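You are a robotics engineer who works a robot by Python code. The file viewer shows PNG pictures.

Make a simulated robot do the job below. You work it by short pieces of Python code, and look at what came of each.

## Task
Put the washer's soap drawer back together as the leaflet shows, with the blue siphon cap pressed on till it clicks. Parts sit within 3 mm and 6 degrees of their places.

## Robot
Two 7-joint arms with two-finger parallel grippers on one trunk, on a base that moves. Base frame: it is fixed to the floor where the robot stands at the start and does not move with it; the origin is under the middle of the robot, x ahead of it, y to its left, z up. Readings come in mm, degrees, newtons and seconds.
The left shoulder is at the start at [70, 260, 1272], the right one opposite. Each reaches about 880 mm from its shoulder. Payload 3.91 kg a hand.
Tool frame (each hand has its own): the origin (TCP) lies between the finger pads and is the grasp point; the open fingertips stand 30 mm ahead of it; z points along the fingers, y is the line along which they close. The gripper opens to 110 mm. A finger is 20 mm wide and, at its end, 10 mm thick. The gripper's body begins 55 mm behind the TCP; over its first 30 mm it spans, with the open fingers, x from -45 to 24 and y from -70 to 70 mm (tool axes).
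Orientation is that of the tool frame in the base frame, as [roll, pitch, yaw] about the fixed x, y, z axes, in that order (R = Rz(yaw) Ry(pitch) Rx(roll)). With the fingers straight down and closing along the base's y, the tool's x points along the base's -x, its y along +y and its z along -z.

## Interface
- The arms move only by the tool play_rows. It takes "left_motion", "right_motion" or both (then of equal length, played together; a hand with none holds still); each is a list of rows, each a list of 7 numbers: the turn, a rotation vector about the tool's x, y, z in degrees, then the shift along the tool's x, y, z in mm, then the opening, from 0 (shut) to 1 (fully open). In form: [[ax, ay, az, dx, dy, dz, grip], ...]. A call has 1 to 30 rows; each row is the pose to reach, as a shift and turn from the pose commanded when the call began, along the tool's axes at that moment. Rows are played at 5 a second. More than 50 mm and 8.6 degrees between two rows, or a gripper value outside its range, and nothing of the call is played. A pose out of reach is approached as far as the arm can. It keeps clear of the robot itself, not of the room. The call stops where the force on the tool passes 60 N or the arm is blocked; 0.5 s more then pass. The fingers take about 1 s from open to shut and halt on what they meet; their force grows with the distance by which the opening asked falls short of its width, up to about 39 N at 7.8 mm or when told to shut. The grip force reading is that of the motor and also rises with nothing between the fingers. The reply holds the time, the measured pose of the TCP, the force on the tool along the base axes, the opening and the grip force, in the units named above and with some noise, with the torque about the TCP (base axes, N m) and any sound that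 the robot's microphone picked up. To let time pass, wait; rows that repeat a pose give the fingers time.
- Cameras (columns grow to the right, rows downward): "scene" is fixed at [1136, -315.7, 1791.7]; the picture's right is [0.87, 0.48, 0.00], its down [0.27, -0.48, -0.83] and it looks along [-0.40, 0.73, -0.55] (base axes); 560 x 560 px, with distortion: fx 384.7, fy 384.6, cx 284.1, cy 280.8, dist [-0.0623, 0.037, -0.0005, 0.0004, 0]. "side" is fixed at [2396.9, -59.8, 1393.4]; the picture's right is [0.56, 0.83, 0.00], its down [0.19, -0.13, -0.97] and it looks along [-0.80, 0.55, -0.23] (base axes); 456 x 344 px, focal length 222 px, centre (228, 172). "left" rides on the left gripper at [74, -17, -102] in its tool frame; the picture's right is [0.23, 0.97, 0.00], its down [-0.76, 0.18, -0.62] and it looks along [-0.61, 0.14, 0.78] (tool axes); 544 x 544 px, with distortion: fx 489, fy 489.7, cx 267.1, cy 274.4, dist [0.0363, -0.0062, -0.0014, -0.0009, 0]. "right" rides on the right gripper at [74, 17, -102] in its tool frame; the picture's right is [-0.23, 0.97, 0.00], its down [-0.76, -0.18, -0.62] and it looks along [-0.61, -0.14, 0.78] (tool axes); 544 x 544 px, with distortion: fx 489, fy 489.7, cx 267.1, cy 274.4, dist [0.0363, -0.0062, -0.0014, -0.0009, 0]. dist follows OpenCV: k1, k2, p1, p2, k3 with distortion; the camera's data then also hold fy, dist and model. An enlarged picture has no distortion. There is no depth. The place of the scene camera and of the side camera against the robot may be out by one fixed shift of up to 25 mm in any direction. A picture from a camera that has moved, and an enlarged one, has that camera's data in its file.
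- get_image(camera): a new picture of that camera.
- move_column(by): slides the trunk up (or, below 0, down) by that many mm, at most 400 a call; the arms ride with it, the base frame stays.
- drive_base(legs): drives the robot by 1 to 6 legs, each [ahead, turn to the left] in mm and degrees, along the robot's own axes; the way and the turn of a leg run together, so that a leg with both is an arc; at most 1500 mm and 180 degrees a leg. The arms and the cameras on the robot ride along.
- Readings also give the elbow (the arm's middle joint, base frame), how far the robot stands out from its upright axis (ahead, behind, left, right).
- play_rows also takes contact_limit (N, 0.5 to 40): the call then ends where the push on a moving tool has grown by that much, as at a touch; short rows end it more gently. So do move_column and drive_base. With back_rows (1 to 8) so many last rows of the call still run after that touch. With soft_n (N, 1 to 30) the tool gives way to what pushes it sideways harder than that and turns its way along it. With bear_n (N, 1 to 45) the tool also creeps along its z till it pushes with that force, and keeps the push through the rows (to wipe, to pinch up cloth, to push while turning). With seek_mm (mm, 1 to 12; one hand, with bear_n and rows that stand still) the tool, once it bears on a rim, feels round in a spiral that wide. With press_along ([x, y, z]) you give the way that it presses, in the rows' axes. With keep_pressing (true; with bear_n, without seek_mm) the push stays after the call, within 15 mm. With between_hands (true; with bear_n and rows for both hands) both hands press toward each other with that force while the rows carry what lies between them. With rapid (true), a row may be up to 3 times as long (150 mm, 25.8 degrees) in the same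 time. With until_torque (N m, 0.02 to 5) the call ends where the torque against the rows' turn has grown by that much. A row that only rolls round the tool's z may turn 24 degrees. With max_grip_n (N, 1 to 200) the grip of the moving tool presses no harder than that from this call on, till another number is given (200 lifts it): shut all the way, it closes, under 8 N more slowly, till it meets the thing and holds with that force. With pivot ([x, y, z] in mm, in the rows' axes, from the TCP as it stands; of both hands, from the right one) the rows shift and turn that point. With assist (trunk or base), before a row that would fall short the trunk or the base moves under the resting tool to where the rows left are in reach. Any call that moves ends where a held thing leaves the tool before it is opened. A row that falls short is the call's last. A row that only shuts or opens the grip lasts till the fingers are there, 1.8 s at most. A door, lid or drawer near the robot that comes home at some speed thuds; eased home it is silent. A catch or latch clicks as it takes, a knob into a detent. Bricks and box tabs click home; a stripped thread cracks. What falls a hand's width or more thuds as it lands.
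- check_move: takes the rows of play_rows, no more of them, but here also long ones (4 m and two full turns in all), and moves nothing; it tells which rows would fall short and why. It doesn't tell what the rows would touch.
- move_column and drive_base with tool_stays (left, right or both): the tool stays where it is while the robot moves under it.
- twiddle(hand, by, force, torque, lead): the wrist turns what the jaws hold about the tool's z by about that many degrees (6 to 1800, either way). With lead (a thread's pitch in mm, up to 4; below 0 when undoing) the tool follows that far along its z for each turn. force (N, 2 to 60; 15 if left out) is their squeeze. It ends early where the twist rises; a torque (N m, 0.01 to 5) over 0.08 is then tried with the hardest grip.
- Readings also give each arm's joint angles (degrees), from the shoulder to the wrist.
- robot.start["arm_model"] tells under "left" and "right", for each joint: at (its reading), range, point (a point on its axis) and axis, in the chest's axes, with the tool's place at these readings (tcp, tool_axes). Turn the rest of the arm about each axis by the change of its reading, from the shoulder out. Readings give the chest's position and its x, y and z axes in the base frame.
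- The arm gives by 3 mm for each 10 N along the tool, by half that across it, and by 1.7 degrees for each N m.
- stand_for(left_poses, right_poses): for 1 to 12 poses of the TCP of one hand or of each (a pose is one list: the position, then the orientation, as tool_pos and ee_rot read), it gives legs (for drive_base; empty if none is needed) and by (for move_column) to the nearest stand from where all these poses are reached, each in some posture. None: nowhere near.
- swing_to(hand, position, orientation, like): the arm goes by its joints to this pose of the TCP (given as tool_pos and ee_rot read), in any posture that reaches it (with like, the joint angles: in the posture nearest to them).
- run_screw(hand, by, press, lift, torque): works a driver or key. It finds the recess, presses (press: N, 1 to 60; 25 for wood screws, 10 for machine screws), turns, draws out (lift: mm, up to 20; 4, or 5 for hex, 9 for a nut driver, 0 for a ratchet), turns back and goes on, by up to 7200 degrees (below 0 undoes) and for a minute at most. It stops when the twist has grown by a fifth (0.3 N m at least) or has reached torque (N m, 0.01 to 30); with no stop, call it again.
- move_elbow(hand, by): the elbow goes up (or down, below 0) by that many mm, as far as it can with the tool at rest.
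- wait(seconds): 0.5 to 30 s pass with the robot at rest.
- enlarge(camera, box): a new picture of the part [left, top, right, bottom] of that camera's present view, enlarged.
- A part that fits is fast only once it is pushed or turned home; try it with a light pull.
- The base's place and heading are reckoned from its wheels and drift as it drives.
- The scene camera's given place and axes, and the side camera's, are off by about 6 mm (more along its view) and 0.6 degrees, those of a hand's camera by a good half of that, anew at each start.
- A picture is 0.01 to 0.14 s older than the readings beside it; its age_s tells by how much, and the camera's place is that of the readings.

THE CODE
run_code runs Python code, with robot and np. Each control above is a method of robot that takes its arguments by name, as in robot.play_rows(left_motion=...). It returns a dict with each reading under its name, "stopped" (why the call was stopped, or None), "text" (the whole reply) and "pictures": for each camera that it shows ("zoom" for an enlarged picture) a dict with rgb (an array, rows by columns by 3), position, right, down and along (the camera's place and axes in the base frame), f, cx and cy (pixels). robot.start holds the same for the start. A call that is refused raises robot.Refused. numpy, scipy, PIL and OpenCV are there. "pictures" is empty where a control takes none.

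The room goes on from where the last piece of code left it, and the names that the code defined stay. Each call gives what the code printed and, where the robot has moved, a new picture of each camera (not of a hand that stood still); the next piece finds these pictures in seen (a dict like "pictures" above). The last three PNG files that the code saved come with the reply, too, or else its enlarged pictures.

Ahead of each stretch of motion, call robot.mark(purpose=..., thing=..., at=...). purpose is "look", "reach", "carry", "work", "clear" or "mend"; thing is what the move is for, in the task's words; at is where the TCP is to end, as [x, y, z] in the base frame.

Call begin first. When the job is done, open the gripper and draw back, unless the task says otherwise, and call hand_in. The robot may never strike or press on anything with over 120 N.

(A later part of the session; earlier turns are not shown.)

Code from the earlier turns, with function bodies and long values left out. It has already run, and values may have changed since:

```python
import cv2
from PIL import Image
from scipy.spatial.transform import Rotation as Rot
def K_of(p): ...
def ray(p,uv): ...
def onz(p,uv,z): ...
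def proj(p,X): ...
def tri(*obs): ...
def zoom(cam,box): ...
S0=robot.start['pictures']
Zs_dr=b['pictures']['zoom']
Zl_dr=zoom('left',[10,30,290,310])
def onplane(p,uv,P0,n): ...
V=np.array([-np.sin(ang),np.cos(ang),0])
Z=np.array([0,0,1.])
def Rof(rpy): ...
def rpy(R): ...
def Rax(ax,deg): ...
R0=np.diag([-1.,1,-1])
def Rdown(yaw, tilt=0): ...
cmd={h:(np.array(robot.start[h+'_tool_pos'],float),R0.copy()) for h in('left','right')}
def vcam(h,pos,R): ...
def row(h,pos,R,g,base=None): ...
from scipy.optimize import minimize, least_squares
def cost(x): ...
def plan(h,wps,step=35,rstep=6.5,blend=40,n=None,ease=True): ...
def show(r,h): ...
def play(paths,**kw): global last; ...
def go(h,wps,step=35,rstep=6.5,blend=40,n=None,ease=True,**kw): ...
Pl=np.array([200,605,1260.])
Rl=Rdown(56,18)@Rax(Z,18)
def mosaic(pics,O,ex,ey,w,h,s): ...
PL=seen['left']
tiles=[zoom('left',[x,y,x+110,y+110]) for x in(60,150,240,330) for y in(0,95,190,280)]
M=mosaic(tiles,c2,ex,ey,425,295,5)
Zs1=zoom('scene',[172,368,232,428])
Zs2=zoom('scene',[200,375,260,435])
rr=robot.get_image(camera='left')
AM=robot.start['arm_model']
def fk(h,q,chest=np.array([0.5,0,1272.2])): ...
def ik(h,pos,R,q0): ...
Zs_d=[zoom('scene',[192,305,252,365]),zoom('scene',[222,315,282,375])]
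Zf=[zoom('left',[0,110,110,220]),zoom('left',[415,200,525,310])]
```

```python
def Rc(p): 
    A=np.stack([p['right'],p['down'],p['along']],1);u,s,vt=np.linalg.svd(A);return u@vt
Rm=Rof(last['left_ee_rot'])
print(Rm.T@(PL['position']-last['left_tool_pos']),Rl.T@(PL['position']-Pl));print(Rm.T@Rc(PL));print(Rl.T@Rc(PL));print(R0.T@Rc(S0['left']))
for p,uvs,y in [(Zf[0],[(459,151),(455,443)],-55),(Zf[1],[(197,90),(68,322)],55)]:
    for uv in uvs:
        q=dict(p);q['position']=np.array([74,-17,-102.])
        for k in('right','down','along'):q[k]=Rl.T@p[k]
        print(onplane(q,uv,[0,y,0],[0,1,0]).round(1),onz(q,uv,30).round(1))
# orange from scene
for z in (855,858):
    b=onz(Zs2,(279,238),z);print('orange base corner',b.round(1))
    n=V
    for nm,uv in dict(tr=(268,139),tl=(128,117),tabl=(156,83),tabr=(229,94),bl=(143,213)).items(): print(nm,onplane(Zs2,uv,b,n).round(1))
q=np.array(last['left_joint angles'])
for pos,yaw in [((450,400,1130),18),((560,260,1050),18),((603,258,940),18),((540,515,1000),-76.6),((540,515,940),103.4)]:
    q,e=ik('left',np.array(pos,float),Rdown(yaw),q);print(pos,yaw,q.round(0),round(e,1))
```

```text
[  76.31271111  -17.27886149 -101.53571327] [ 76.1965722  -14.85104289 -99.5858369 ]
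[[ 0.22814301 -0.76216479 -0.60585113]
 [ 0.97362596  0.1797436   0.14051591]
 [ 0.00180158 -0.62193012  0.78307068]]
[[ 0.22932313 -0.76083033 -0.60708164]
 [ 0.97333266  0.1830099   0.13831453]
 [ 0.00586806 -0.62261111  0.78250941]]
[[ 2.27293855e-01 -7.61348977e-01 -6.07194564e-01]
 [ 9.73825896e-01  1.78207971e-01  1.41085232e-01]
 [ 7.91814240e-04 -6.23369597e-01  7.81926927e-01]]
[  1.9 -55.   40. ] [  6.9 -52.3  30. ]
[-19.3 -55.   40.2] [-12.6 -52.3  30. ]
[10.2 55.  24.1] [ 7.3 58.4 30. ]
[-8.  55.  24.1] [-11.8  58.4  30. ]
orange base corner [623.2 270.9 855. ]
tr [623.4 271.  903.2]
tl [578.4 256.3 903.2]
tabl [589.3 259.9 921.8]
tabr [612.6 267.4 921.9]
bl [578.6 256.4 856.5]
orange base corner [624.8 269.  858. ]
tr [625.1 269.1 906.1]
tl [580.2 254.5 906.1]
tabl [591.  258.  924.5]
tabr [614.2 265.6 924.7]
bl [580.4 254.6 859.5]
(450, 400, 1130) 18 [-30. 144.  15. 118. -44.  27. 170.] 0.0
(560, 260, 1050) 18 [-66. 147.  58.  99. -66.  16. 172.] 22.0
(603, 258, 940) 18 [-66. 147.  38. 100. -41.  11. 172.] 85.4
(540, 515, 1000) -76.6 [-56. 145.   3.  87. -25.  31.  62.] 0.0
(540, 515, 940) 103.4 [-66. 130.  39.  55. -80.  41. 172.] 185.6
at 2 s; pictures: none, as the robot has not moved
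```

```python
def chk(h,ws):
    r=robot.check_move(**{h+'_motion':[row(h,p,R,0.4) for p,R in ws]});print(h,r['text']);return r
ws=[((450,400,1130),Rdown(18)),((560,260,1050),Rdown(18)),((603,263,938),Rdown(18)),((603,263,1010),Rdown(18)),((540,515,1010),Rdown(-76.6)),((540,515,938),Rdown(-76.6))]
chk('left',ws)
chk('right',[((560,260,1050),Rdown(18)),((603,263,938),Rdown(18)),((603,263,1010),Rdown(18)),((540,515,1010),Rdown(103.4)),((540,515,938),Rdown(103.4))])
rng=np.random.default_rng(0)
def sols(h,pos,R,n=25):
    lo,hi=np.array(AM[h]['range']).T;out=[]
    for i in range(n):
        q,e=ik(h,np.array(pos,float),R,rng.uniform(lo,hi))
        if e<0.5:
            q,e=ik(h,np.array(pos,float),R,q);out.append((np.minimum(q-lo,hi-q).min().round(0),q.round(0).tolist(),fk(h,q)[2][3].round(0).tolist()))
    return sorted(out,reverse=True)
for pos,yaw in [((603,263,938),18),((603,263,938),-162),((540,515,938),-76.6),((540,515,938),103.4)]:
    print(pos,yaw)
    for s in sols('left',pos,Rdown(yaw),14)[:6]:print('  ',s)
```

```text
left left hand would fall short: row 2, 3, 4, 5 (row 2: joint 1, 2, 7 at its end (1 is at the shoulder); short by 28.0 mm and 0.0 degrees; another posture of the arm reaches the last pose; with assist the robot looks for a place from which the rows are in reach)
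right right hand would fall short: row 1, 2, 3, 4, 5 (row 1: the arm would meet the robot's body; short by 176.0 mm and 11.0 degrees; no clear posture reaches the last pose from here; with assist the robot looks for a place from which the rows are in reach)
(603, 263, 938) 18
   (np.float64(4.0), [106.0, -17.0, 143.0, 81.0, 43.0, 21.0, -138.0], [430.0, 166.0, 1347.0])
   (np.float64(3.0), [86.0, 27.0, -97.0, 72.0, -81.0, -1.0, 153.0], [420.0, 404.0, 1244.0])
(603, 263, 938) -162
   (np.float64(5.0), [105.0, 18.0, -142.0, 81.0, -45.0, 21.0, -8.0], [429.0, 361.0, 1343.0])
   (np.float64(5.0), [87.0, 27.0, -99.0, 72.0, -79.0, 1.0, -26.0], [421.0, 404.0, 1249.0])
   (np.float64(4.0), [103.0, -19.0, 137.0, 80.0, 50.0, 19.0, 46.0], [430.0, 154.0, 1333.0])
   (np.float64(3.0), [106.0, -17.0, 144.0, 81.0, 43.0, 21.0, 42.0], [431.0, 167.0, 1348.0])
(540, 515, 938) -76.6
   (np.float64(12.0), [93.0, 54.0, -111.0, 74.0, -72.0, 7.0, 34.0], [317.0, 549.0, 1273.0])
   (np.float64(8.0), [89.0, 54.0, -104.0, 73.0, -76.0, 4.0, 32.0], [314.0, 550.0, 1261.0])
   (np.float64(4.0), [108.0, 13.0, 143.0, 82.0, 34.0, 24.0, 94.0], [424.0, 364.0, 1361.0])
   (np.float64(4.0), [108.0, 13.0, 143.0, 82.0, 34.0, 24.0, 94.0], [424.0, 364.0, 1361.0])
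   (np.float64(3.0), [83.0, 55.0, -92.0, 71.0, -81.0, -1.0, 30.0], [312.0, 551.0, 1242.0])
   (np.float64(3.0), [83.0, 55.0, -92.0, 71.0, -81.0, -1.0, 30.0], [312.0, 551.0, 1241.0])
(540, 515, 938) 103.4
   (np.float64(6.0), [106.0, 48.0, -141.0, 79.0, -53.0, 18.0, -135.0], [331.0, 530.0, 1325.0])
   (np.float64(5.0), [87.0, 2.0, 100.0, 72.0, 79.0, 1.0, -61.0], [447.0, 304.0, 1248.0])
   (np.float64(3.0), [83.0, 55.0, -93.0, 71.0, -81.0, -1.0, -150.0], [312.0, 551.0, 1242.0])
   (np.float64(1.0), [-65.0, 145.0, 4.0, 84.0, -20.0, 27.0, -117.0], [365.0, 474.0, 1378.0])
at 2 s; pictures: scene, side
```

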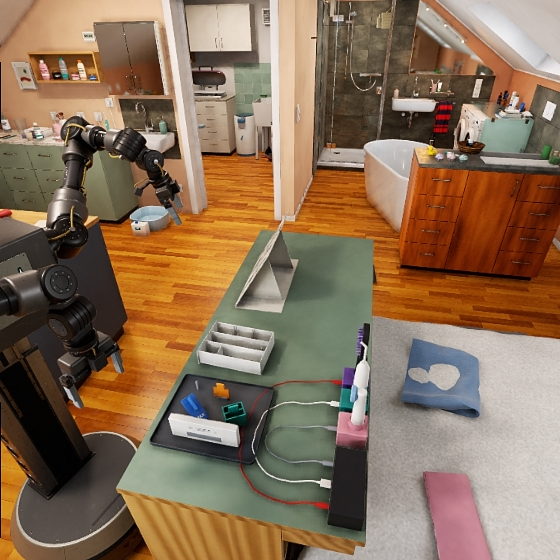

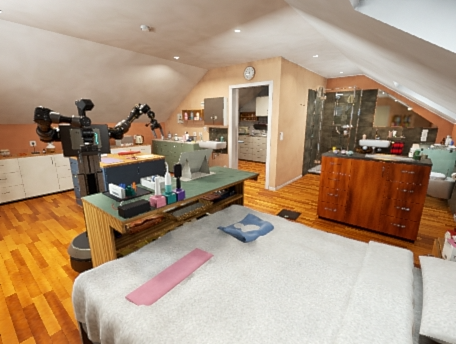

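```python
q0=np.array(last['left_joint angles'])
pts=dict(dRL=(610,555,905),dRR=(645,408,903),dFL=(399,513,907),dFR=(437,352,903),orange=(602,263,923),blue=(567,190,880),green=(693,216,900),pin=(511,259,857))
for pos,yaw in [((450,400,1150),10),((440,380,1180),10),((440,350,1200),0)]:
    q1,e=ik('left',np.array(pos,float),Rdown(yaw),np.array([115,50,-105,105,-72,20,140.]));print(pos,q1.round(0),e)
    print({k:proj(vcam('left',pos,Rdown(yaw)),v)[0].round(0).tolist() for k,v in pts.items()})
    for t in np.linspace(0,1,7):
        p,R,ps=fk('left',q0+(q1-q0)*t);print('   ',p.round(0),R[:,2].round(2),ps[3].round(0))
```

```text
(450, 400, 1150) [ 132.   54. -121.  115.  -84.   23.  155.] 0.004931404993084933
{'dRL': [352.0, 283.0], 'dRR': [187.0, 260.0], 'dFL': [459.0, 31.0], 'dFR': [200.0, -22.0], 'orange': [8.0, 169.0], 'blue': [-74.0, 61.0], 'green': [-51.0, 227.0], 'pin': [50.0, 17.0]}
    [ 199.  605. 1259.] [ 0.18  0.25 -0.95] [ -90.  517. 1502.]
    [ 221.  592. 1172.] [ 0.24 -0.03 -0.97] [ -83.  581. 1404.]
    [ 273.  547. 1108.] [ 0.24 -0.27 -0.93] [ -29.  623. 1324.]
    [ 333.  487. 1079.] [ 0.16 -0.4  -0.9 ] [  56.  639. 1282.]
    [ 383.  433. 1080.] [ 0.05 -0.4  -0.91] [ 148.  631. 1288.]
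    [ 422.  401. 1103.] [-0.01 -0.26 -0.97] [ 224.  601. 1339.]
    [ 450.  400. 1150.] [-0. -0. -1.] [ 263.  551. 1422.]
(440, 380, 1180) [ 136.   52. -121.  117.  -84.   27.  159.] 0.005596810520731434
{'dRL': [361.0, 277.0], 'dRR': [208.0, 255.0], 'dFL': [461.0, 47.0], 'dFR': [229.0, 0.0], 'orange': [49.0, 172.0], 'blue': [-24.0, 73.0], 'green': [-10.0, 225.0], 'pin': [88.0, 34.0]}
    [ 199.  605. 1259.] [ 0.18  0.25 -0.95] [ -90.  517. 1502.]
    [ 223.  586. 1171.] [ 0.25 -0.05 -0.97] [ -83.  583. 1401.]
    [ 278.  535. 1112.] [ 0.24 -0.3  -0.92] [ -26.  624. 1319.]
    [ 337.  470. 1091.] [ 0.16 -0.44 -0.88] [  63.  639. 1281.]
    [ 385.  413. 1099.] [ 0.04 -0.43 -0.9 ] [ 158.  629. 1295.]
    [ 418.  381. 1129.] [-0.02 -0.27 -0.96] [ 229.  594. 1356.]
    [ 440.  380. 1180.] [-0. -0. -1.] [ 258.  540. 1446.]
(440, 350, 1200) [ 137.   48. -118.  118.  -84.   30.  154.] 0.004727311791160149
{'dRL': [426.0, 255.0], 'dRR': [275.0, 254.0], 'dFL': [500.0, 12.0], 'dFR': [269.0, 13.0], 'orange': [126.0, 198.0], 'blue': [53.0, 122.0], 'green': [79.0, 254.0], 'pin': [144.0, 68.0]}
    [ 199.  605. 1259.] [ 0.18  0.25 -0.95] [ -90.  517. 1502.]
    [ 227.  582. 1172.] [ 0.25 -0.06 -0.97] [ -80.  585. 1399.]
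    [ 285.  526. 1117.] [ 0.24 -0.32 -0.91] [ -19.  626. 1317.]
    [ 345.  457. 1101.] [ 0.15 -0.46 -0.87] [  75.  639. 1281.]
    [ 391.  395. 1115.] [ 0.03 -0.45 -0.89] [ 172.  624. 1300.]
    [ 421.  357. 1148.] [-0.03 -0.28 -0.96] [ 243.  584. 1367.]
    [ 440.  350. 1200.] [-0. -0. -1.] [ 268.  523. 1462.]
at 2 s; pictures: none, as the robot has not moved
```

```python
P1=np.array([425,335,1170.]);R1=Rdown(4)
print({k:proj(vcam('left',P1,R1),v)[0].round(0).tolist() for k,v in pts.items()})
q1,e=ik('left',P1,R1,np.array([130,50,-118,115,-80,25,150.]));print(q1.round(0))
robot.mark(purpose='reach',thing='orange divider',at=[602,263,938])
r=robot.swing_to(hand='left',position=P1.tolist(),orientation=rpy(R1).tolist(),like=q1.tolist());last=r
show(r,'left');cmd['left']=(P1,R1);print(r['text'])
```

```text
{'dRL': [423.0, 297.0], 'dRR': [270.0, 288.0], 'dFL': [516.0, 70.0], 'dFR': [283.0, 53.0], 'orange': [121.0, 227.0], 'blue': [48.0, 142.0], 'green': [66.0, 277.0], 'pin': [147.0, 93.0]}
[ 135.   48. -120.  124.  -78.   27.  165.]
left t 6.4 stop None pos [425.1, 335.9, 1169.9] rot [-179.7, 0.1, -176.0] F [-0.1, 0.3, 0.1] T [0.0, -0.02, -0.04] open 109.7 gf 0.0 j [133.8, 48.9, -116.8, 124.4, -80.6, 27.0, 165.2]
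t: 6.4
left_tool_pos: [425.1, 335.9, 1169.9]
left_ee_rot: [-179.7, 0.1, -176.0]
left_ft_force: [-0.1, 0.3, 0.1]
left_wrist_torque: [0.0, -0.02, -0.04]
left_opening: 109.7
left_grasp_force: 0.0
left_joint angles: [133.8, 48.9, -116.8, 124.4, -80.6, 27.0, 165.2]
left_elbow: [270.5, 525.2, 1447.7]
right_tool_pos: [456.2, 1.9, 1111.5]
right_ee_rot: [180.0, 0.0, 180.0]
right_ft_force: [-0.1, 0.1, -0.2]
right_wrist_torque: [-0.02, 0.01, -0.02]
right_opening: 110.0
right_grasp_force: 0.1
right_joint angles: [113.9, 0.6, -101.3, 100.4, -74.6, 21.5, -169.6]
right_elbow: [417.4, -234.8, 1418.4]
trunk travel left (down, up): [-782.0, 158.0]
robot x, y, heading: [-1.9, -0.3, 0.1]
stands out: [502.0, 284.0, 604.0, 323.0]
chest position: [0.4, 1.2, 1271.6]
chest axes: [[1.0, 0.0, -0.0002], [0.0, 1.0, -0.0003], [0.0002, 0.0003, 1.0]]
at 6 s; pictures: scene, left, side
```

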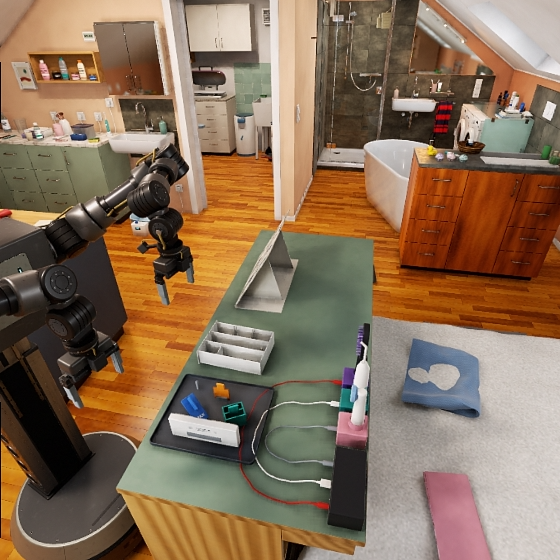

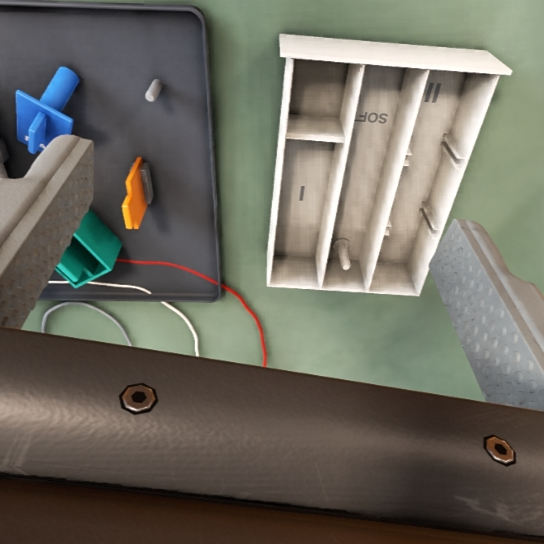

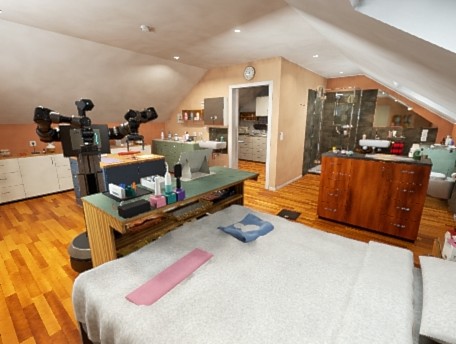

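```python
views={}
def keep(name,h='left'):
    p=last['pictures'].get(h) or seen[h]
    views[name]=dict(p=p,pos=np.array(last[h+'_tool_pos']),R=Rof(last[h+'_ee_rot']),cmd=cmd[h],q=last[h+'_joint angles'])
    v=views[name];print('mount vs reading',(v['R'].T@(p['position']-v['pos'])).round(2),'vs cmd',(cmd[h][1].T@(p['position']-cmd[h][0])).round(2), 'rot vs cmd',np.degrees(Rot.from_matrix(Rc(p)@Rc(S0['left']).T@R0@cmd[h][1].T).as_rotvec()).round(2))
keep('v1')
V1a=zoom('left',[255,15,525,305]);V1b=zoom('left',[258,135,458,310]);V1c=zoom('left',[5,55,175,240])
```

```text
mount vs reading [  74.81  -19.25 -101.53] vs cmd [  74.83  -17.82 -101.4 ] rot vs cmd [-0.2   0.02  0.15]
at 6 s; pictures: 046_zoom.png, 047_zoom.png, 048_zoom.png
```

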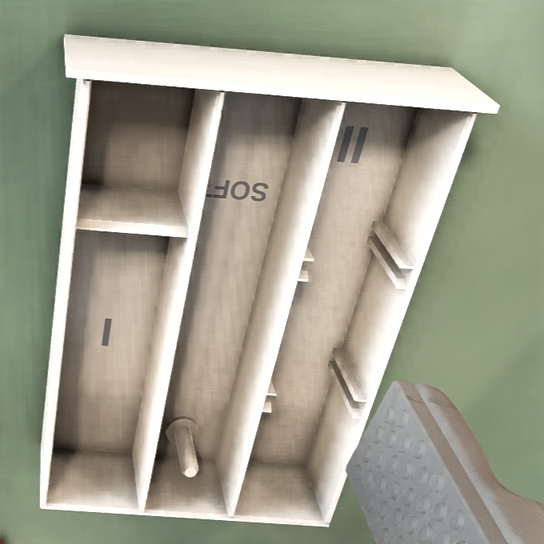

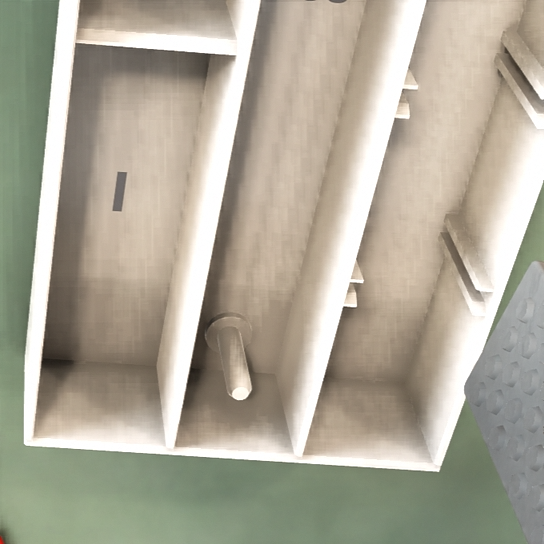

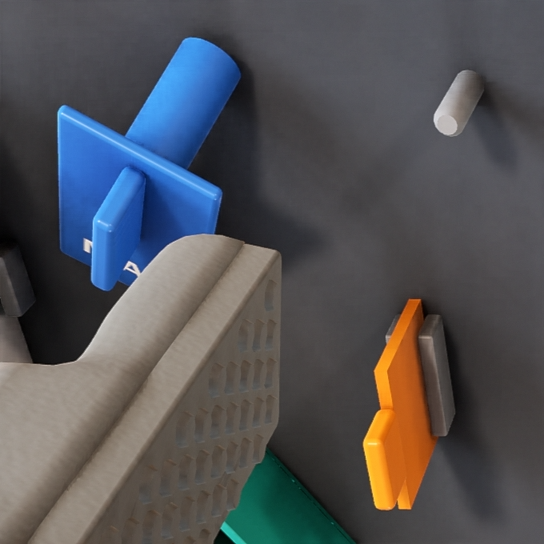

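```python
V1t=[zoom('left',[x,y,x+100,y+100]) for x,y in [(265,20),(345,20),(425,25),(270,95),(380,115),(255,210),(350,195),(0,60),(45,195)]]
obs=dict(
 RL=[(Zl_dr,(479.5,520.5)),(V1b,(439,470.5)),(Zs_d[1],(485,157))],
 RR=[(Zl_dr,(174.5,518.5)),(V1b,(24,443.5)),(Zs_d[1],(355,448))],
 post=[(Zl_dr,(326,470)),(V1b,(239.5,392.5)),(Zs_d[1],(366.5,310))],
 FLb=[(Zl_dr,(496,36)),(V1a,(450,68))],
 FRb=[(Zl_dr,(85,33)),(V1a,(64,35))],
 pin=[(V1c,(446,124)),(Zs1,(233.5,121))],
 otl=[(V1c,(374.5,371)),(Zs2,(127.5,117))],
 otl2=[(V1c,(386.5,371)),(Zs2,(131,109))],
 otr2=[(V1c,(410,509)),(Zs2,(270,130))],
)
for k,o in obs.items(): print(k,tri(*o),tri(*o[:2]))
V1o=zoom('left',[90,145,180,235])
Image.fromarray(V1o['rgb']).save('a.png');Image.fromarray(V1t[0]['rgb']).save('b.png');Image.fromarray(V1t[2]['rgb']).save('c.png')
```

```text
RL (array([612. , 553.7, 904.2]), [1.4, 4.2, 3.8]) (array([619.5, 556.1, 893.3]), [0.4, 0.4])
RR (array([646.7, 405.2, 902.6]), [1.0, 3.4, 3.3]) (array([652.7, 403.9, 894.4]), [0.5, 0.5])
post (array([608.5, 474.6, 891.4]), [1.7, 3.4, 3.0]) (array([615. , 475.1, 881.5]), [0.2, 0.2])
FLb (array([404.1, 514.8, 837.4]), [0.3, 0.3]) (array([404.1, 514.8, 837.4]), [0.3, 0.3])
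FRb (array([441.4, 348.6, 839.1]), [0.2, 0.2]) (array([441.4, 348.6, 839.1]), [0.2, 0.2])
pin (array([505.7, 262.9, 884.7]), [1.1, 1.1]) (array([505.7, 262.9, 884.7]), [1.1, 1.1])
otl (array([575.8, 256.7, 900.2]), [1.5, 1.5]) (array([575.8, 256.7, 900.2]), [1.5, 1.5])
otl2 (array([574.7, 260. , 900.2]), [1.5, 1.5]) (array([574.7, 260. , 900.2]), [1.5, 1.5])
otr2 (array([619.7, 273.6, 900.8]), [2.3, 2.3]) (array([619.7, 273.6, 900.8]), [2.3, 2.3])
at 6 s; pictures: a.png, b.png, c.png
```

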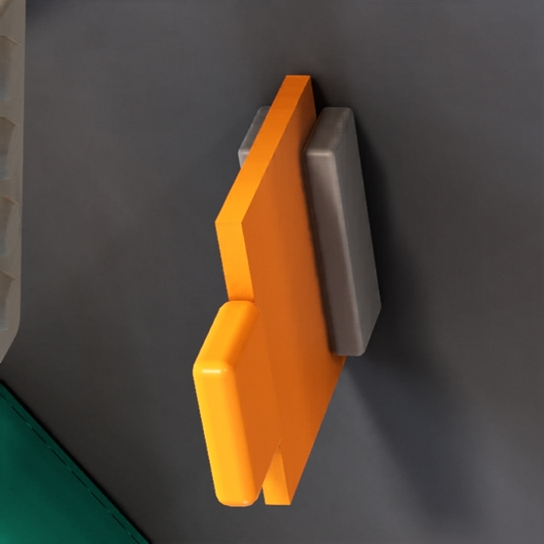

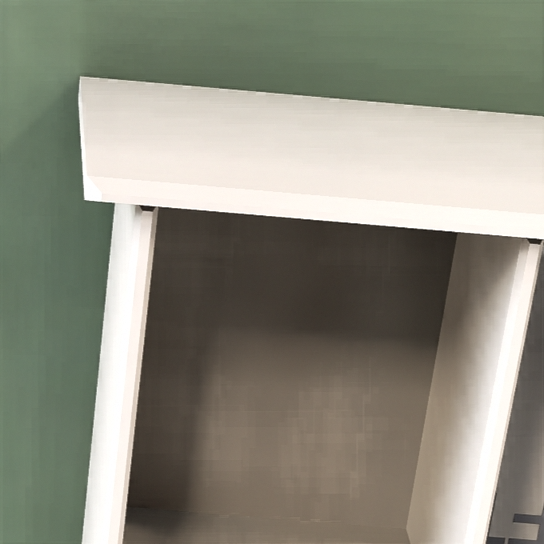

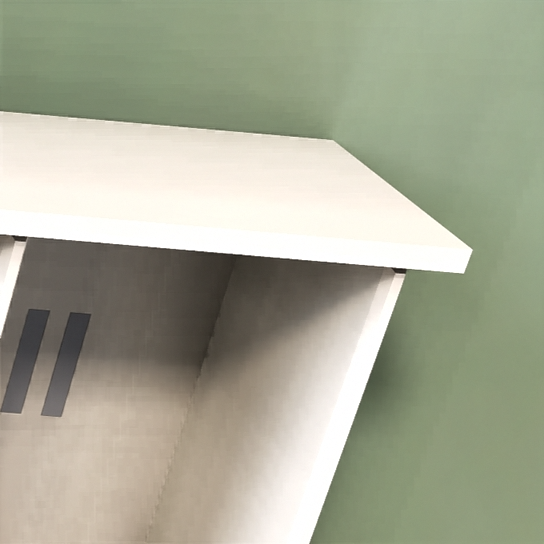

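```python
P2=np.array([599,265,1000.]);R2=Rdown(18)
path=plan('left',[(P2,R2,0.3)])
print(robot.check_move(left_motion=[row('left',*w) for w in path]+[row('left',(599,265,930),R2,.3)])['text'])
r=play({'left':path});keep('v2')
```

```text
every row is in reach
left t 8.8 stop None pos [600.0, 265.1, 1000.5] rot [179.7, -0.3, -162.1] F [0.7, 0.4, 0.1] T [0.03, 0.05, -0.02] open 33.1 gf 0.1 j [104.5, 25.3, -121.7, 81.6, -66.9, 16.7, 163.8]
   left joints allow a turn about the tool's z of [340.0, -10.0]
mount vs reading [ 223.38  122.39 -269.1 ] vs cmd [ 220.77  121.15 -271.4 ] rot vs cmd [-2.000e-01 -1.000e-02 -1.385e+01]
at 9 s; pictures: scene, left, side
```

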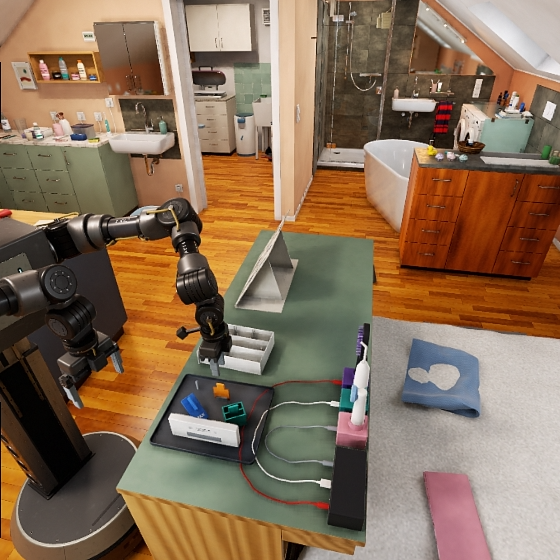

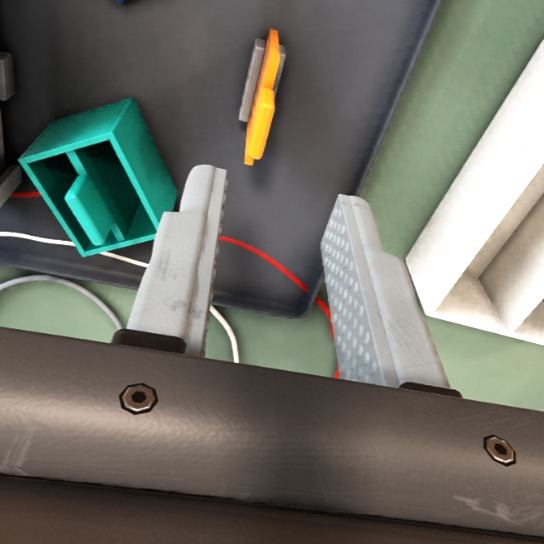

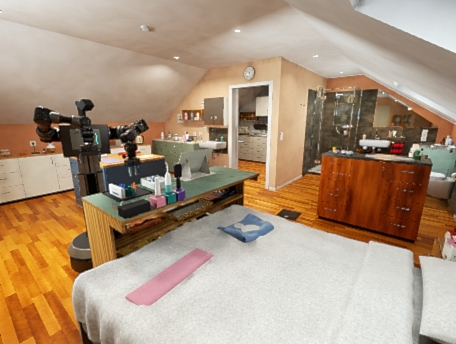

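```python
def keep(name,h='left'):
    p=robot.get_image(camera=h)['pictures'][h]
    views[name]=dict(p=p,pos=np.array(last[h+'_tool_pos']),R=Rof(last[h+'_ee_rot']),cmd=cmd[h],q=last[h+'_joint angles'])
    v=views[name];print('mount vs reading',(v['R'].T@(p['position']-v['pos'])).round(2),'vs cmd',(cmd[h][1].T@(p['position']-cmd[h][0])).round(2), 'rot vs cmd',np.degrees(Rot.from_matrix(Rc(p)@Rc(S0['left']).T@R0@cmd[h][1].T).as_rotvec()).round(2), 'rot vs reading',np.degrees(Rot.from_matrix(Rc(p)@Rc(S0['left']).T@R0@v['R'].T).as_rotvec()).round(2))
keep('v2')
V2o=zoom('left',[190,22,340,172]);V2g=zoom('left',[10,88,185,263]);V2f=zoom('left',[180,130,370,320])
```

```text
mount vs reading [ 75.63 -15.99 -99.49] vs cmd [  74.16  -16.6  -100.3 ] rot vs cmd [ 0.01  0.32 -0.26] rot vs reading [-0.18 -0.05 -0.16]
at 9 s; pictures: 063_zoom.png, 064_zoom.png, 065_zoom.png
```

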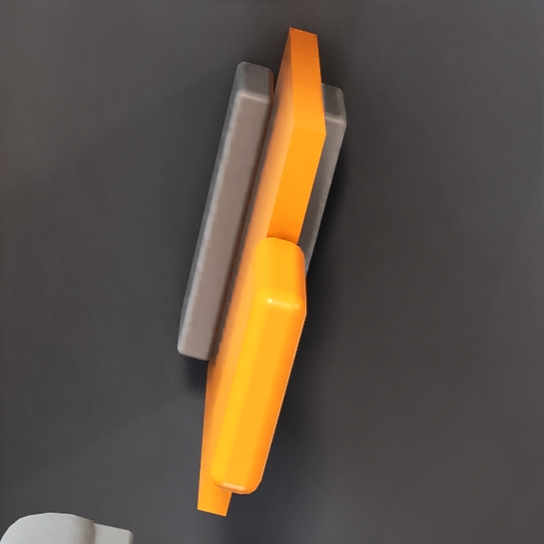

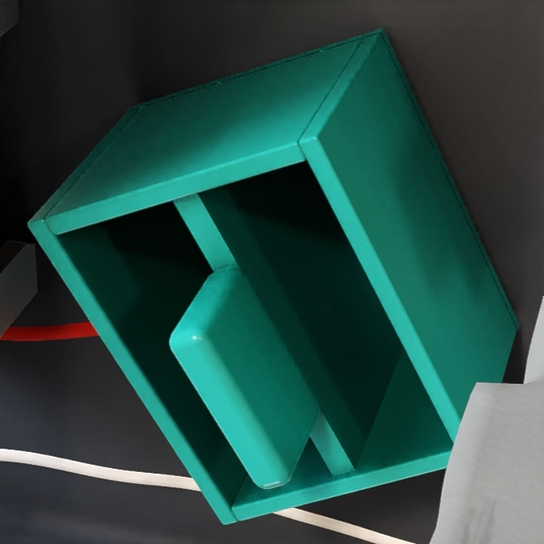

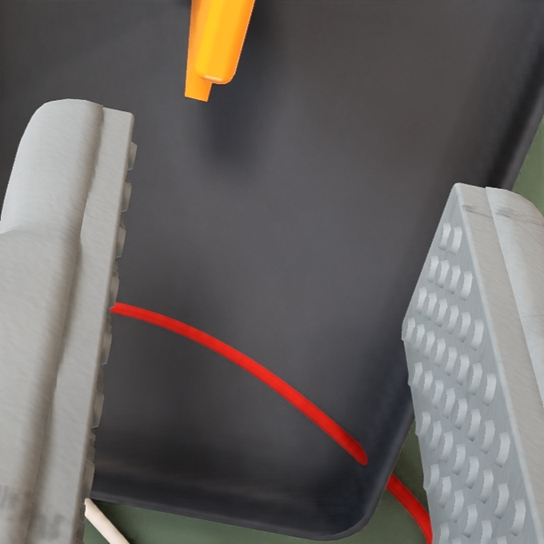

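```python
V2d=zoom('left',[394,220,544,370]);S2f=zoom('scene',[185,335,255,405]);V2p=zoom('left',[0,0,220,220])
```

```text
at 9 s; pictures: 066_zoom.png, 067_zoom.png, 068_zoom.png
```

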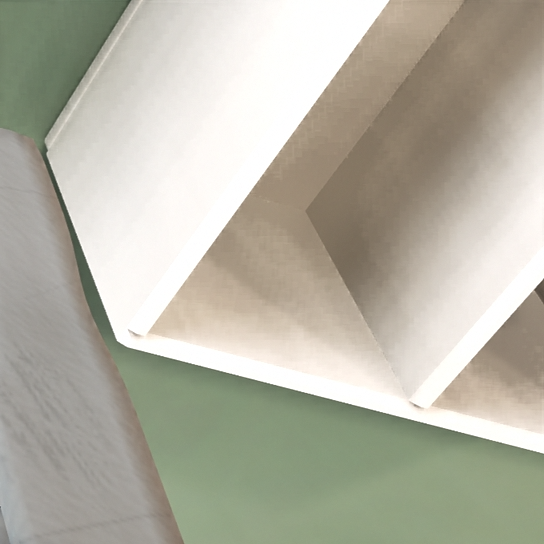

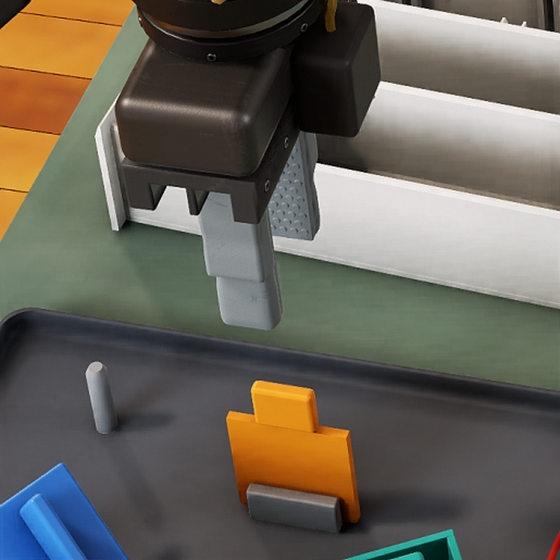

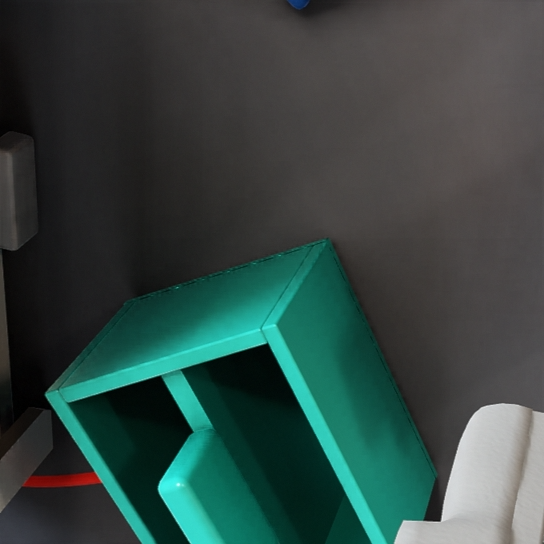

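```python
tm=np.array([74,-17,-101.]);Rm_=Rc(dict(right=np.array([0.2268,0.9739,0]),down=np.array([-0.7623,0.1775,-0.6226]),along=np.array([-0.6062,0.1412,0.7826])))
PAR={};PRI={};OBS=[]
def par(n,v,s): PAR[n]=np.atleast_1d(np.array(v,float));PRI[n]=(PAR[n].copy(),np.broadcast_to(np.array(s,float),PAR[n].shape).copy())
def rv(d): return cv2.Rodrigues(np.radians(np.array(d,float)))[0]
par('mount',[0]*6,[3,3,3,.35,.35,.35]);par('scene',[0]*6,[7,7,12,.6,.6,.6])
def addview(n,s=1.0,a=0.12): par('view_'+n,[0]*6,[s,s,s,a,a,a])
def campose(vn,p,P=None):
    P=P or PAR
    if vn=='tool': m=P['mount'];return tm+Rm_@m[:3],Rm_@rv(m[3:])
    if '_R' not in p:p['_R']=Rc(p)
    R=p['_R']
    if vn in('scene','right'): m=P[vn];return p['position']+R@m[:3],R@rv(m[3:])
    m=P['mount'];n=P['view_'+vn];return p['position']+R@m[:3]+n[:3],rv(n[3:])@R@rv(m[3:])
def cal(vn,p):
    o,R=campose(vn,p);q=dict(p);q.pop('_R',None);q.update(position=o,right=R[:,0],down=R[:,1],along=R[:,2]);return q
def toolpose(vn,P=None):
    p=views[vn]['p'];o,R=campose(vn,p,P);ot,Rt=campose('tool',p,P);RT=R@Rt.T;return o-RT@ot,RT
def ob(vn,p,uv,fn,name,sig=1.0): OBS.append((vn,p,np.array(uv,float),fn,name,sig))
def resid(P,obs):
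    out=[];cache={}
    for vn,p,uv,fn,name,sig in obs:
        k=(vn,id(p))
        if k not in cache: cache[k]=campose(vn,p,P)
        o,R=cache[k];X=fn(P)
        c=(X-o)@R
        if X.ndim==2:
            a,b=c[:,:2]/c[:,2:]*p['f']+[p['cx'],p['cy']];d=(b-a)/np.linalg.norm(b-a);e=uv-a;out.append([(d[0]*e[1]-d[1]*e[0])/sig,0])
        else: out.append((c[:2]/c[2]*p['f']+[p['cx'],p['cy']]-uv)/sig)
    return np.array(out)
def solve(free=None,verbose=True,showp=None):
    names=free or list(PAR);sz=np.cumsum([0]+[len(PAR[n]) for n in names])
    def unpack(x):
        P=dict(PAR);P.update({n:x[sz[i]:sz[i+1]] for i,n in enumerate(names)});return P
    def f(x):
        P=unpack(x);return np.r_[resid(P,OBS).ravel(),np.concatenate([(P[n]-PRI[n][0])/PRI[n][1] for n in names])]
    r=least_squares(f,np.concatenate([PAR[n] for n in names]),loss='soft_l1',f_scale=2,x_scale='jac',max_nfev=25)
    PAR.update({k:v.copy() for k,v in unpack(r.x).items()});sd=np.sqrt(np.diag(np.linalg.pinv(r.jac.T@r.jac)))
    if verbose:
        for i,n in enumerate(names):
            if showp is None or n in showp: print(n,PAR[n].round(2).tolist(),'+-',sd[sz[i]:sz[i+1]].round(2).tolist())
        e=resid(PAR,OBS);print('rms',np.sqrt((e**2).mean()).round(2),[(o[0],o[4],x.round(1).tolist()) for o,x in zip(OBS,e) if np.abs(x).max()>2.5])
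def flat(q,l): c,s=np.cos(np.radians(q[3])),np.sin(np.radians(q[3]));return np.array([q[0]+c*l[0]-s*l[1],q[1]+s*l[0]+c*l[1],q[2]+l[2]])
for n in('v0','v1','v2'):addview(n)
views['v0']=dict(p=S0['left'])
# fingers
par('fing',[9.5,0.4],[1,0.4])
def FT(sx,sy,w): return lambda P:np.array([sx*P['fing'][0],sy*(w/2+P['fing'][1]),30.])
ob('tool',Zf[0],(460,149),FT(1,-1,109.7),'f',3);ob('tool',Zf[0],(455,445),FT(-1,-1,109.7),'f',4)
ob('tool',Zf[1],(197,88),FT(1,1,109.7),'f',3);ob('tool',Zf[1],(67,324),FT(-1,1,109.7),'f',4)
ob('tool',V2f,(135,112),FT(1,-1,33.1),'f',2);ob('tool',V2f,(455,181),FT(1,1,33.1),'f',2);ob('tool',V2f,(400,334),FT(-1,1,33.1),'f',3)
# orange: pose, half width, half thick, height
par('or',[598,265,852,18],[20,20,20,10]);par('ord',[23.5,1.8,48],[3,1,5])
def OR(sx,sy,sz): return lambda P:flat(P['or'],P['ord']*[sx,sy,sz])
for vn,p,L in [('v2',V2o,[((289,27),-1,-1,0),((317,34),-1,1,0),((293,126),-1,-1,1),((327,133),-1,1,1),((197,510),1,-1,1),((226,516),1,1,1)]),
               ('v1',V1o,[((286,74.5),-1,-1,0),((310,75),-1,1,0),((215,222),-1,-1,1),((242,222),-1,1,1),((265,504),1,-1,1),((290,505),1,1,1)]),
               ('scene',Zs2,[((127,117),-1,-1,1),((131,109),-1,1,1),((270,130),1,1,1),((267,138.5),1,-1,1),((279,238),1,-1,0)])]:
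    for uv,*s in L: ob(vn,p,uv,OR(*s),'or%s'%s)
# green
par('gr',[690,215,852,55],[20,20,20,20]);par('grd',[28,23,42],[5,5,8])
def GR(sx,sy,sz): return lambda P:flat(P['gr'],P['grd']*[sx,sy,sz])
for vn,p,L in [('v2',V2g,[((26,222),-1,-1,1),((313,135),-1,1,1),((223,526),1,-1,1),((383,27),-1,1,0),((128,108),-1,-1,0),((519,327),1,1,0)]),
               ('scene',Zs2,[((207,296),-1,1,1),((388,244),1,1,1),((425,362),1,-1,1),((238,418),-1,-1,1),((435,458),1,-1,0)])]:
    for uv,*s in L: ob(vn,p,uv,GR(*s),'gr%s'%s,1.5)
# drawer: origin rear outer face centre at desk level, x to the rear
par('dr',[632,480,848,13.4],[20,20,20,5]);par('drd',[76,52,-222,84,3,-26,0,40],[3,5,8,4,2,5,2,5]) # halfW,H,front x,flange halfW,flange bottom z,post x,y,z
def DR(f): return lambda P:flat(P['dr'],f(P['drd']))
RLf=DR(lambda d:(0,d[0],d[1]));RRf=DR(lambda d:(0,-d[0],d[1]));POST=DR(lambda d:d[5:8]);FLb=DR(lambda d:(d[2],d[3],d[4]));FRb=DR(lambda d:(d[2],-d[3],d[4]))
for k,fn in dict(RL=RLf,RR=RRf,post=POST,FLb=FLb,FRb=FRb).items():
    for (p,uv),vn in zip(obs[k],('v0','v1','scene')): ob(vn,p,uv,fn,k)
ob('v1',V1t[0],(80,76),FRb,'FRb');ob('v1',V1t[2],(334,140),FLb,'FLb');ob('v2',V2d,(119,345),RRf,'RR',2.5)
ob('scene',Zs_d[1],(488,269),DR(lambda d:(0,d[0],0)),'RLb',2);ob('scene',Zs_dr,(426,417),DR(lambda d:(0,-d[0],0)),'RRb',1.5);ob('scene',S2f,(113,231),FRb,'FRb',1.5)
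ob('v2',V2d,(44,143),DR(lambda d:(0,-d[0],0)),'RRb',3)
par('pin',[505,262,884],20)
ob('v1',V1c,(446,124),lambda P:P['pin'],'pin');ob('scene',Zs1,(233.5,121),lambda P:P['pin'],'pin')
solve()
t,R=toolpose('v2');print(t,rpy(R))
```

```text
mount [-3.5, -1.39, -3.25, 0.17, 0.17, -0.05] +- [0.35, 0.37, 0.65, 0.13, 0.12, 0.09]
scene [0.75, 8.88, -7.61, -0.13, 0.16, 1.04] +- [3.93, 4.15, 4.44, 0.18, 0.16, 0.18]
view_v0 [-0.17, -0.08, 0.12, -0.02, 0.01, 0.02] +- [0.84, 0.88, 0.81, 0.1, 0.1, 0.09]
view_v1 [0.4, 0.25, -0.33, 0.03, -0.02, 0.0] +- [0.78, 0.77, 0.74, 0.09, 0.1, 0.08]
view_v2 [-0.28, -0.03, 0.38, 0.01, 0.03, 0.01] +- [0.85, 0.81, 0.83, 0.09, 0.1, 0.1]
fing [9.89, 0.73] +- [0.12, 0.19]
or [599.04, 259.79, 845.0, 16.43] +- [1.1, 0.79, 1.71, 0.16]
ord [23.81, 1.89, 48.24] +- [0.11, 0.04, 0.35]
gr [677.39, 212.6, 845.51, 47.45] +- [1.35, 0.94, 1.71, 0.21]
grd [29.0, 23.66, 45.46] +- [0.16, 0.15, 0.47]
dr [632.8, 477.12, 839.38, 12.87] +- [1.25, 1.03, 1.84, 0.13]
drd [77.83, 55.09, -219.48, 85.02, 1.49, -21.96, -0.15, 43.2] +- [0.34, 0.75, 0.89, 0.37, 1.0, 0.36, 0.31, 0.83]
pin [505.66, 258.01, 877.66] +- [0.95, 0.79, 1.64]
rms 0.59 []
[598.10345805 265.09211365 999.38259707] [ 179.89382829   -0.25793075 -162.22505122]
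at 9 s; pictures: none, as the robot has not moved
```

```python
Pg=np.array([599.7,259.7,926.5]);Rg=Rdown(16.5)
robot.mark(purpose='reach',thing='orange divider',at=Pg.tolist())
r=go('left',[(Pg+[0,0,30],Rg,0.25),(Pg,Rg,0.2)],step=25);keep('v3')
V3o=zoom('left',[215,85,375,245]);S3=zoom('scene',[190,355,250,415])
```

```text
left t 10.1 stop None pos [600.9, 259.1, 926.1] rot [179.9, -0.2, -163.3] F [0.2, 0.5, 0.1] T [0.04, 0.0, 0.0] open 23.5 gf 0.0 j [93.8, 24.4, -117.5, 75.9, -65.7, 9.7, 159.4]
   left joints allow a turn about the tool's z of [340.0, -20.0]
mount vs reading [  74.76  -16.76 -101.57] vs cmd [  73.36  -18.11 -101.4 ] rot vs cmd [0.08 0.28 0.3 ] rot vs reading [0.04 0.06 0.1 ]
at 10 s; pictures: scene, left, side, 071_zoom.png, 072_zoom.png
```

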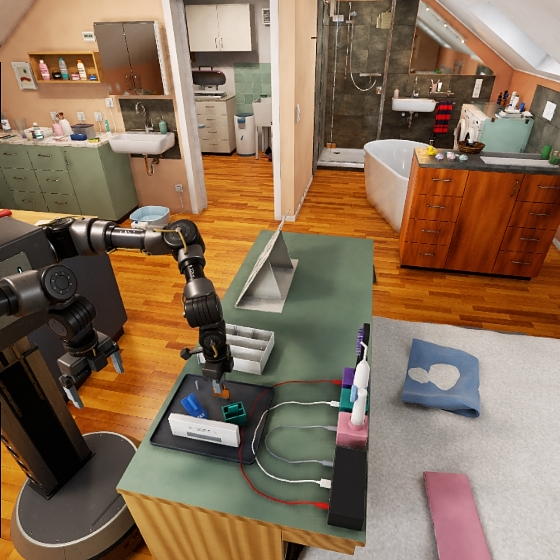

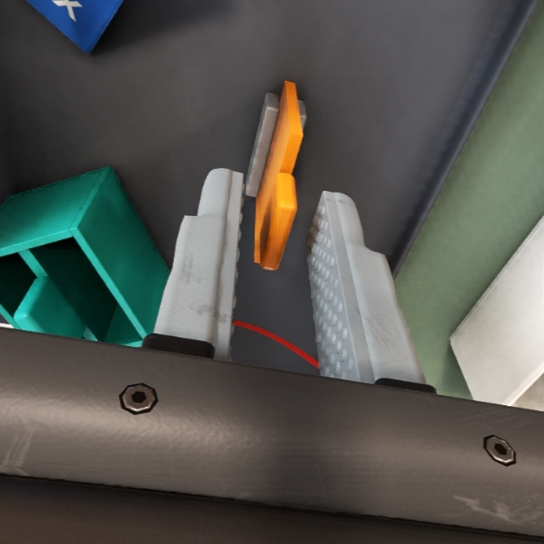

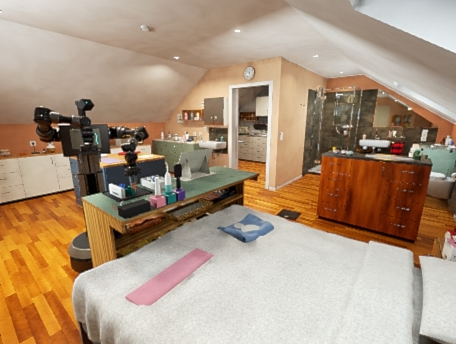

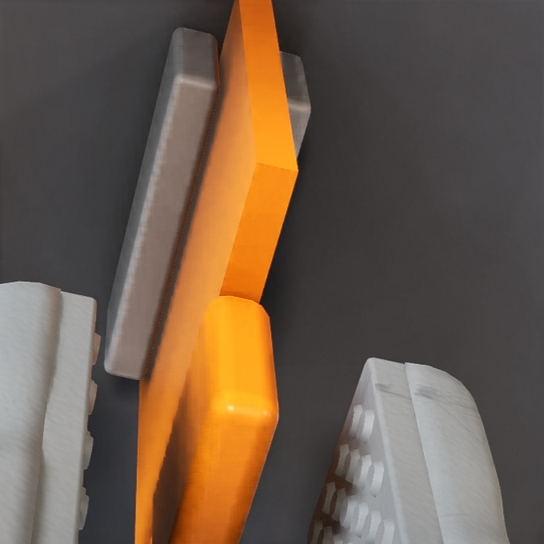

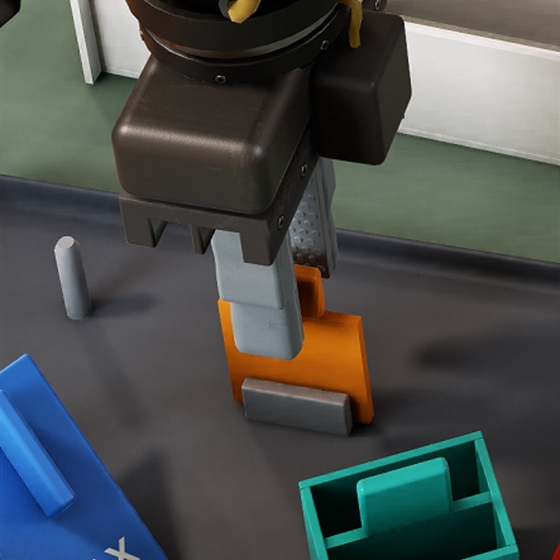

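```python
addview('v3')
for uv,*s in [((256.5,163),-1,-1,1),((298.5,170),-1,1,1)]: ob('v3',V3o,uv,OR(*s),'or%s'%s)
ob('tool',V3o,(97,298),FT(1,-1,23.5),'f',2);ob('tool',V3o,(368,356),FT(1,1,23.5),'f',2)
V3b=zoom('left',[175,72,385,282]);V3g=zoom('left',[0,0,270,270]);V3d=zoom('left',[400,260,544,404])
solve(showp=['mount','or','ord','view_v3'])
t,R=toolpose('v3');print(t,rpy(R));print('shoulder centre in tool',R.T@(OR(0,0,1)(PAR)-t))
```

```text
mount [-3.48, -1.47, -3.05, 0.16, 0.17, -0.06] +- [0.33, 0.36, 0.51, 0.13, 0.12, 0.09]
or [599.63, 259.78, 844.54, 16.45] +- [0.9, 0.64, 1.54, 0.16]
ord [23.83, 1.88, 48.26] +- [0.11, 0.03, 0.34]
view_v3 [-0.59, 0.07, -0.01, 0.01, 0.02, -0.01] +- [0.72, 0.72, 0.95, 0.12, 0.12, 0.12]
rms 0.61 []
[599.43059976 259.38291005 926.6809263 ] [ 179.86391885   -0.19320941 -163.17984384]
shoulder centre in tool [-0.41525011  0.23839096 33.88018372]
at 10 s; pictures: 074_zoom.png, 075_zoom.png, 076_zoom.png
```

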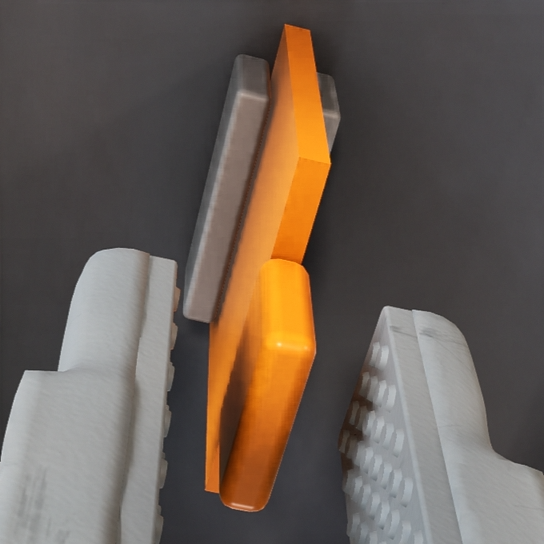

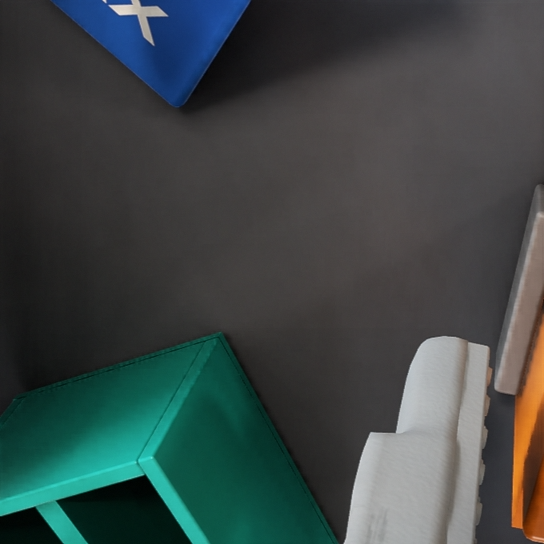

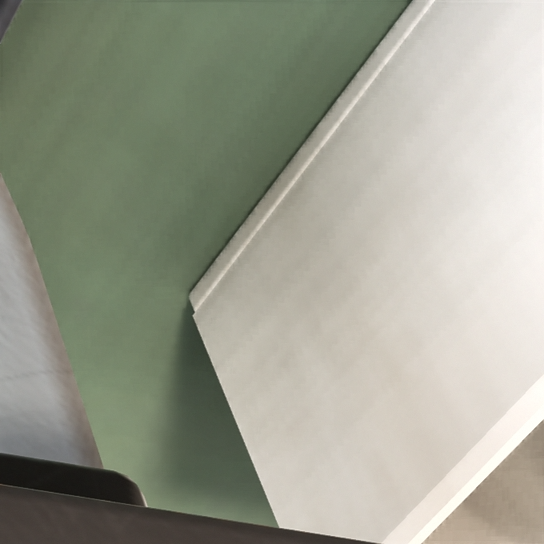

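```python
for uv,*s in [((284,23.5),-1,-1,0),((310,29),-1,1,0),((298,158),-1,-1,1),((331,164),-1,1,1),((204.5,490),1,-1,1)]: ob('v3',V3b,uv,OR(*s),'or%s'%s)
ob('v3',V3g,(222,332),GR(-1,1,0),'gr',1.5);ob('v3',V3g,(151,456),GR(-1,1,1),'gr',2);ob('v3',V3d,(188,294),DR(lambda d:(0,-d[0],0)),'RRb',3)
solve(showp=['mount','dr','drd','or','gr'])
def loc(q,X): d=np.array(X)-q[:3];return Rax(Z,-q[3])@d
def D(l): return flat(PAR['dr'],l)
def Dax(): R=Rax(Z,PAR['dr'][3]);return R[:,0],R[:,1]
Dx,Dy=Dax()
cs=cal('scene',Zs_d[1])
for uv in [(283,130),(306,135)]: print(loc(PAR['dr'],onplane(cs,uv,D((0,74.5,0)),Dy)).round(1))
for uv in [(243,206),(267,211)]: print(loc(PAR['dr'],onplane(cs,uv,D((0,30,0)),Dy)).round(1))
def topview(pics,z,x0=-230,x1=10,y0=-95,y1=95,s=4,grid=10):
    im=mosaic(pics,D((x0,y1,z)),Dax()[0],-Dax()[1],x1-x0,y1-y0,s).copy()
    for x in range(int(np.ceil(x0/grid))*grid,int(x1),grid):
        for y in range(int(np.ceil(y0/grid))*grid,int(y1),grid): cv2.circle(im,(int((x-x0)*s),int((y1-y)*s)),1,(255,0,0),-1)
    return im
Image.fromarray(topview([cal('v0',Zl_dr)],55)).save('a.png')
Image.fromarray(topview([cal('v1',V1a)],55)).save('b.png')
Image.fromarray(np.hstack([topview([cal('v0',Zl_dr)],47,-100,-50,15,85,10),topview([cal('v1',V1t[6])],47,-100,-50,15,85,10)])).save('c.png')
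```

```text
mount [-3.44, -1.47, -3.05, 0.16, 0.15, -0.06] +- [0.29, 0.33, 0.51, 0.11, 0.1, 0.08]
or [599.6, 259.75, 844.68, 16.45] +- [0.84, 0.63, 1.3, 0.15]
gr [678.02, 212.58, 845.24, 47.45] +- [1.05, 0.73, 1.31, 0.21]
dr [633.22, 477.21, 839.27, 12.89] +- [0.99, 0.9, 1.37, 0.12]
drd [77.85, 54.98, -219.54, 85.07, 1.2, -21.96, -0.16, 43.08] +- [0.29, 0.58, 0.74, 0.32, 0.92, 0.36, 0.31, 0.7]
rms 0.61 []
[-79.8  74.5  54.1]
[-70.5  74.5  53.6]
[-80.  30.  54.]
[-70.5  30.   53.7]
at 10 s; pictures: a.png, b.png, c.png
```

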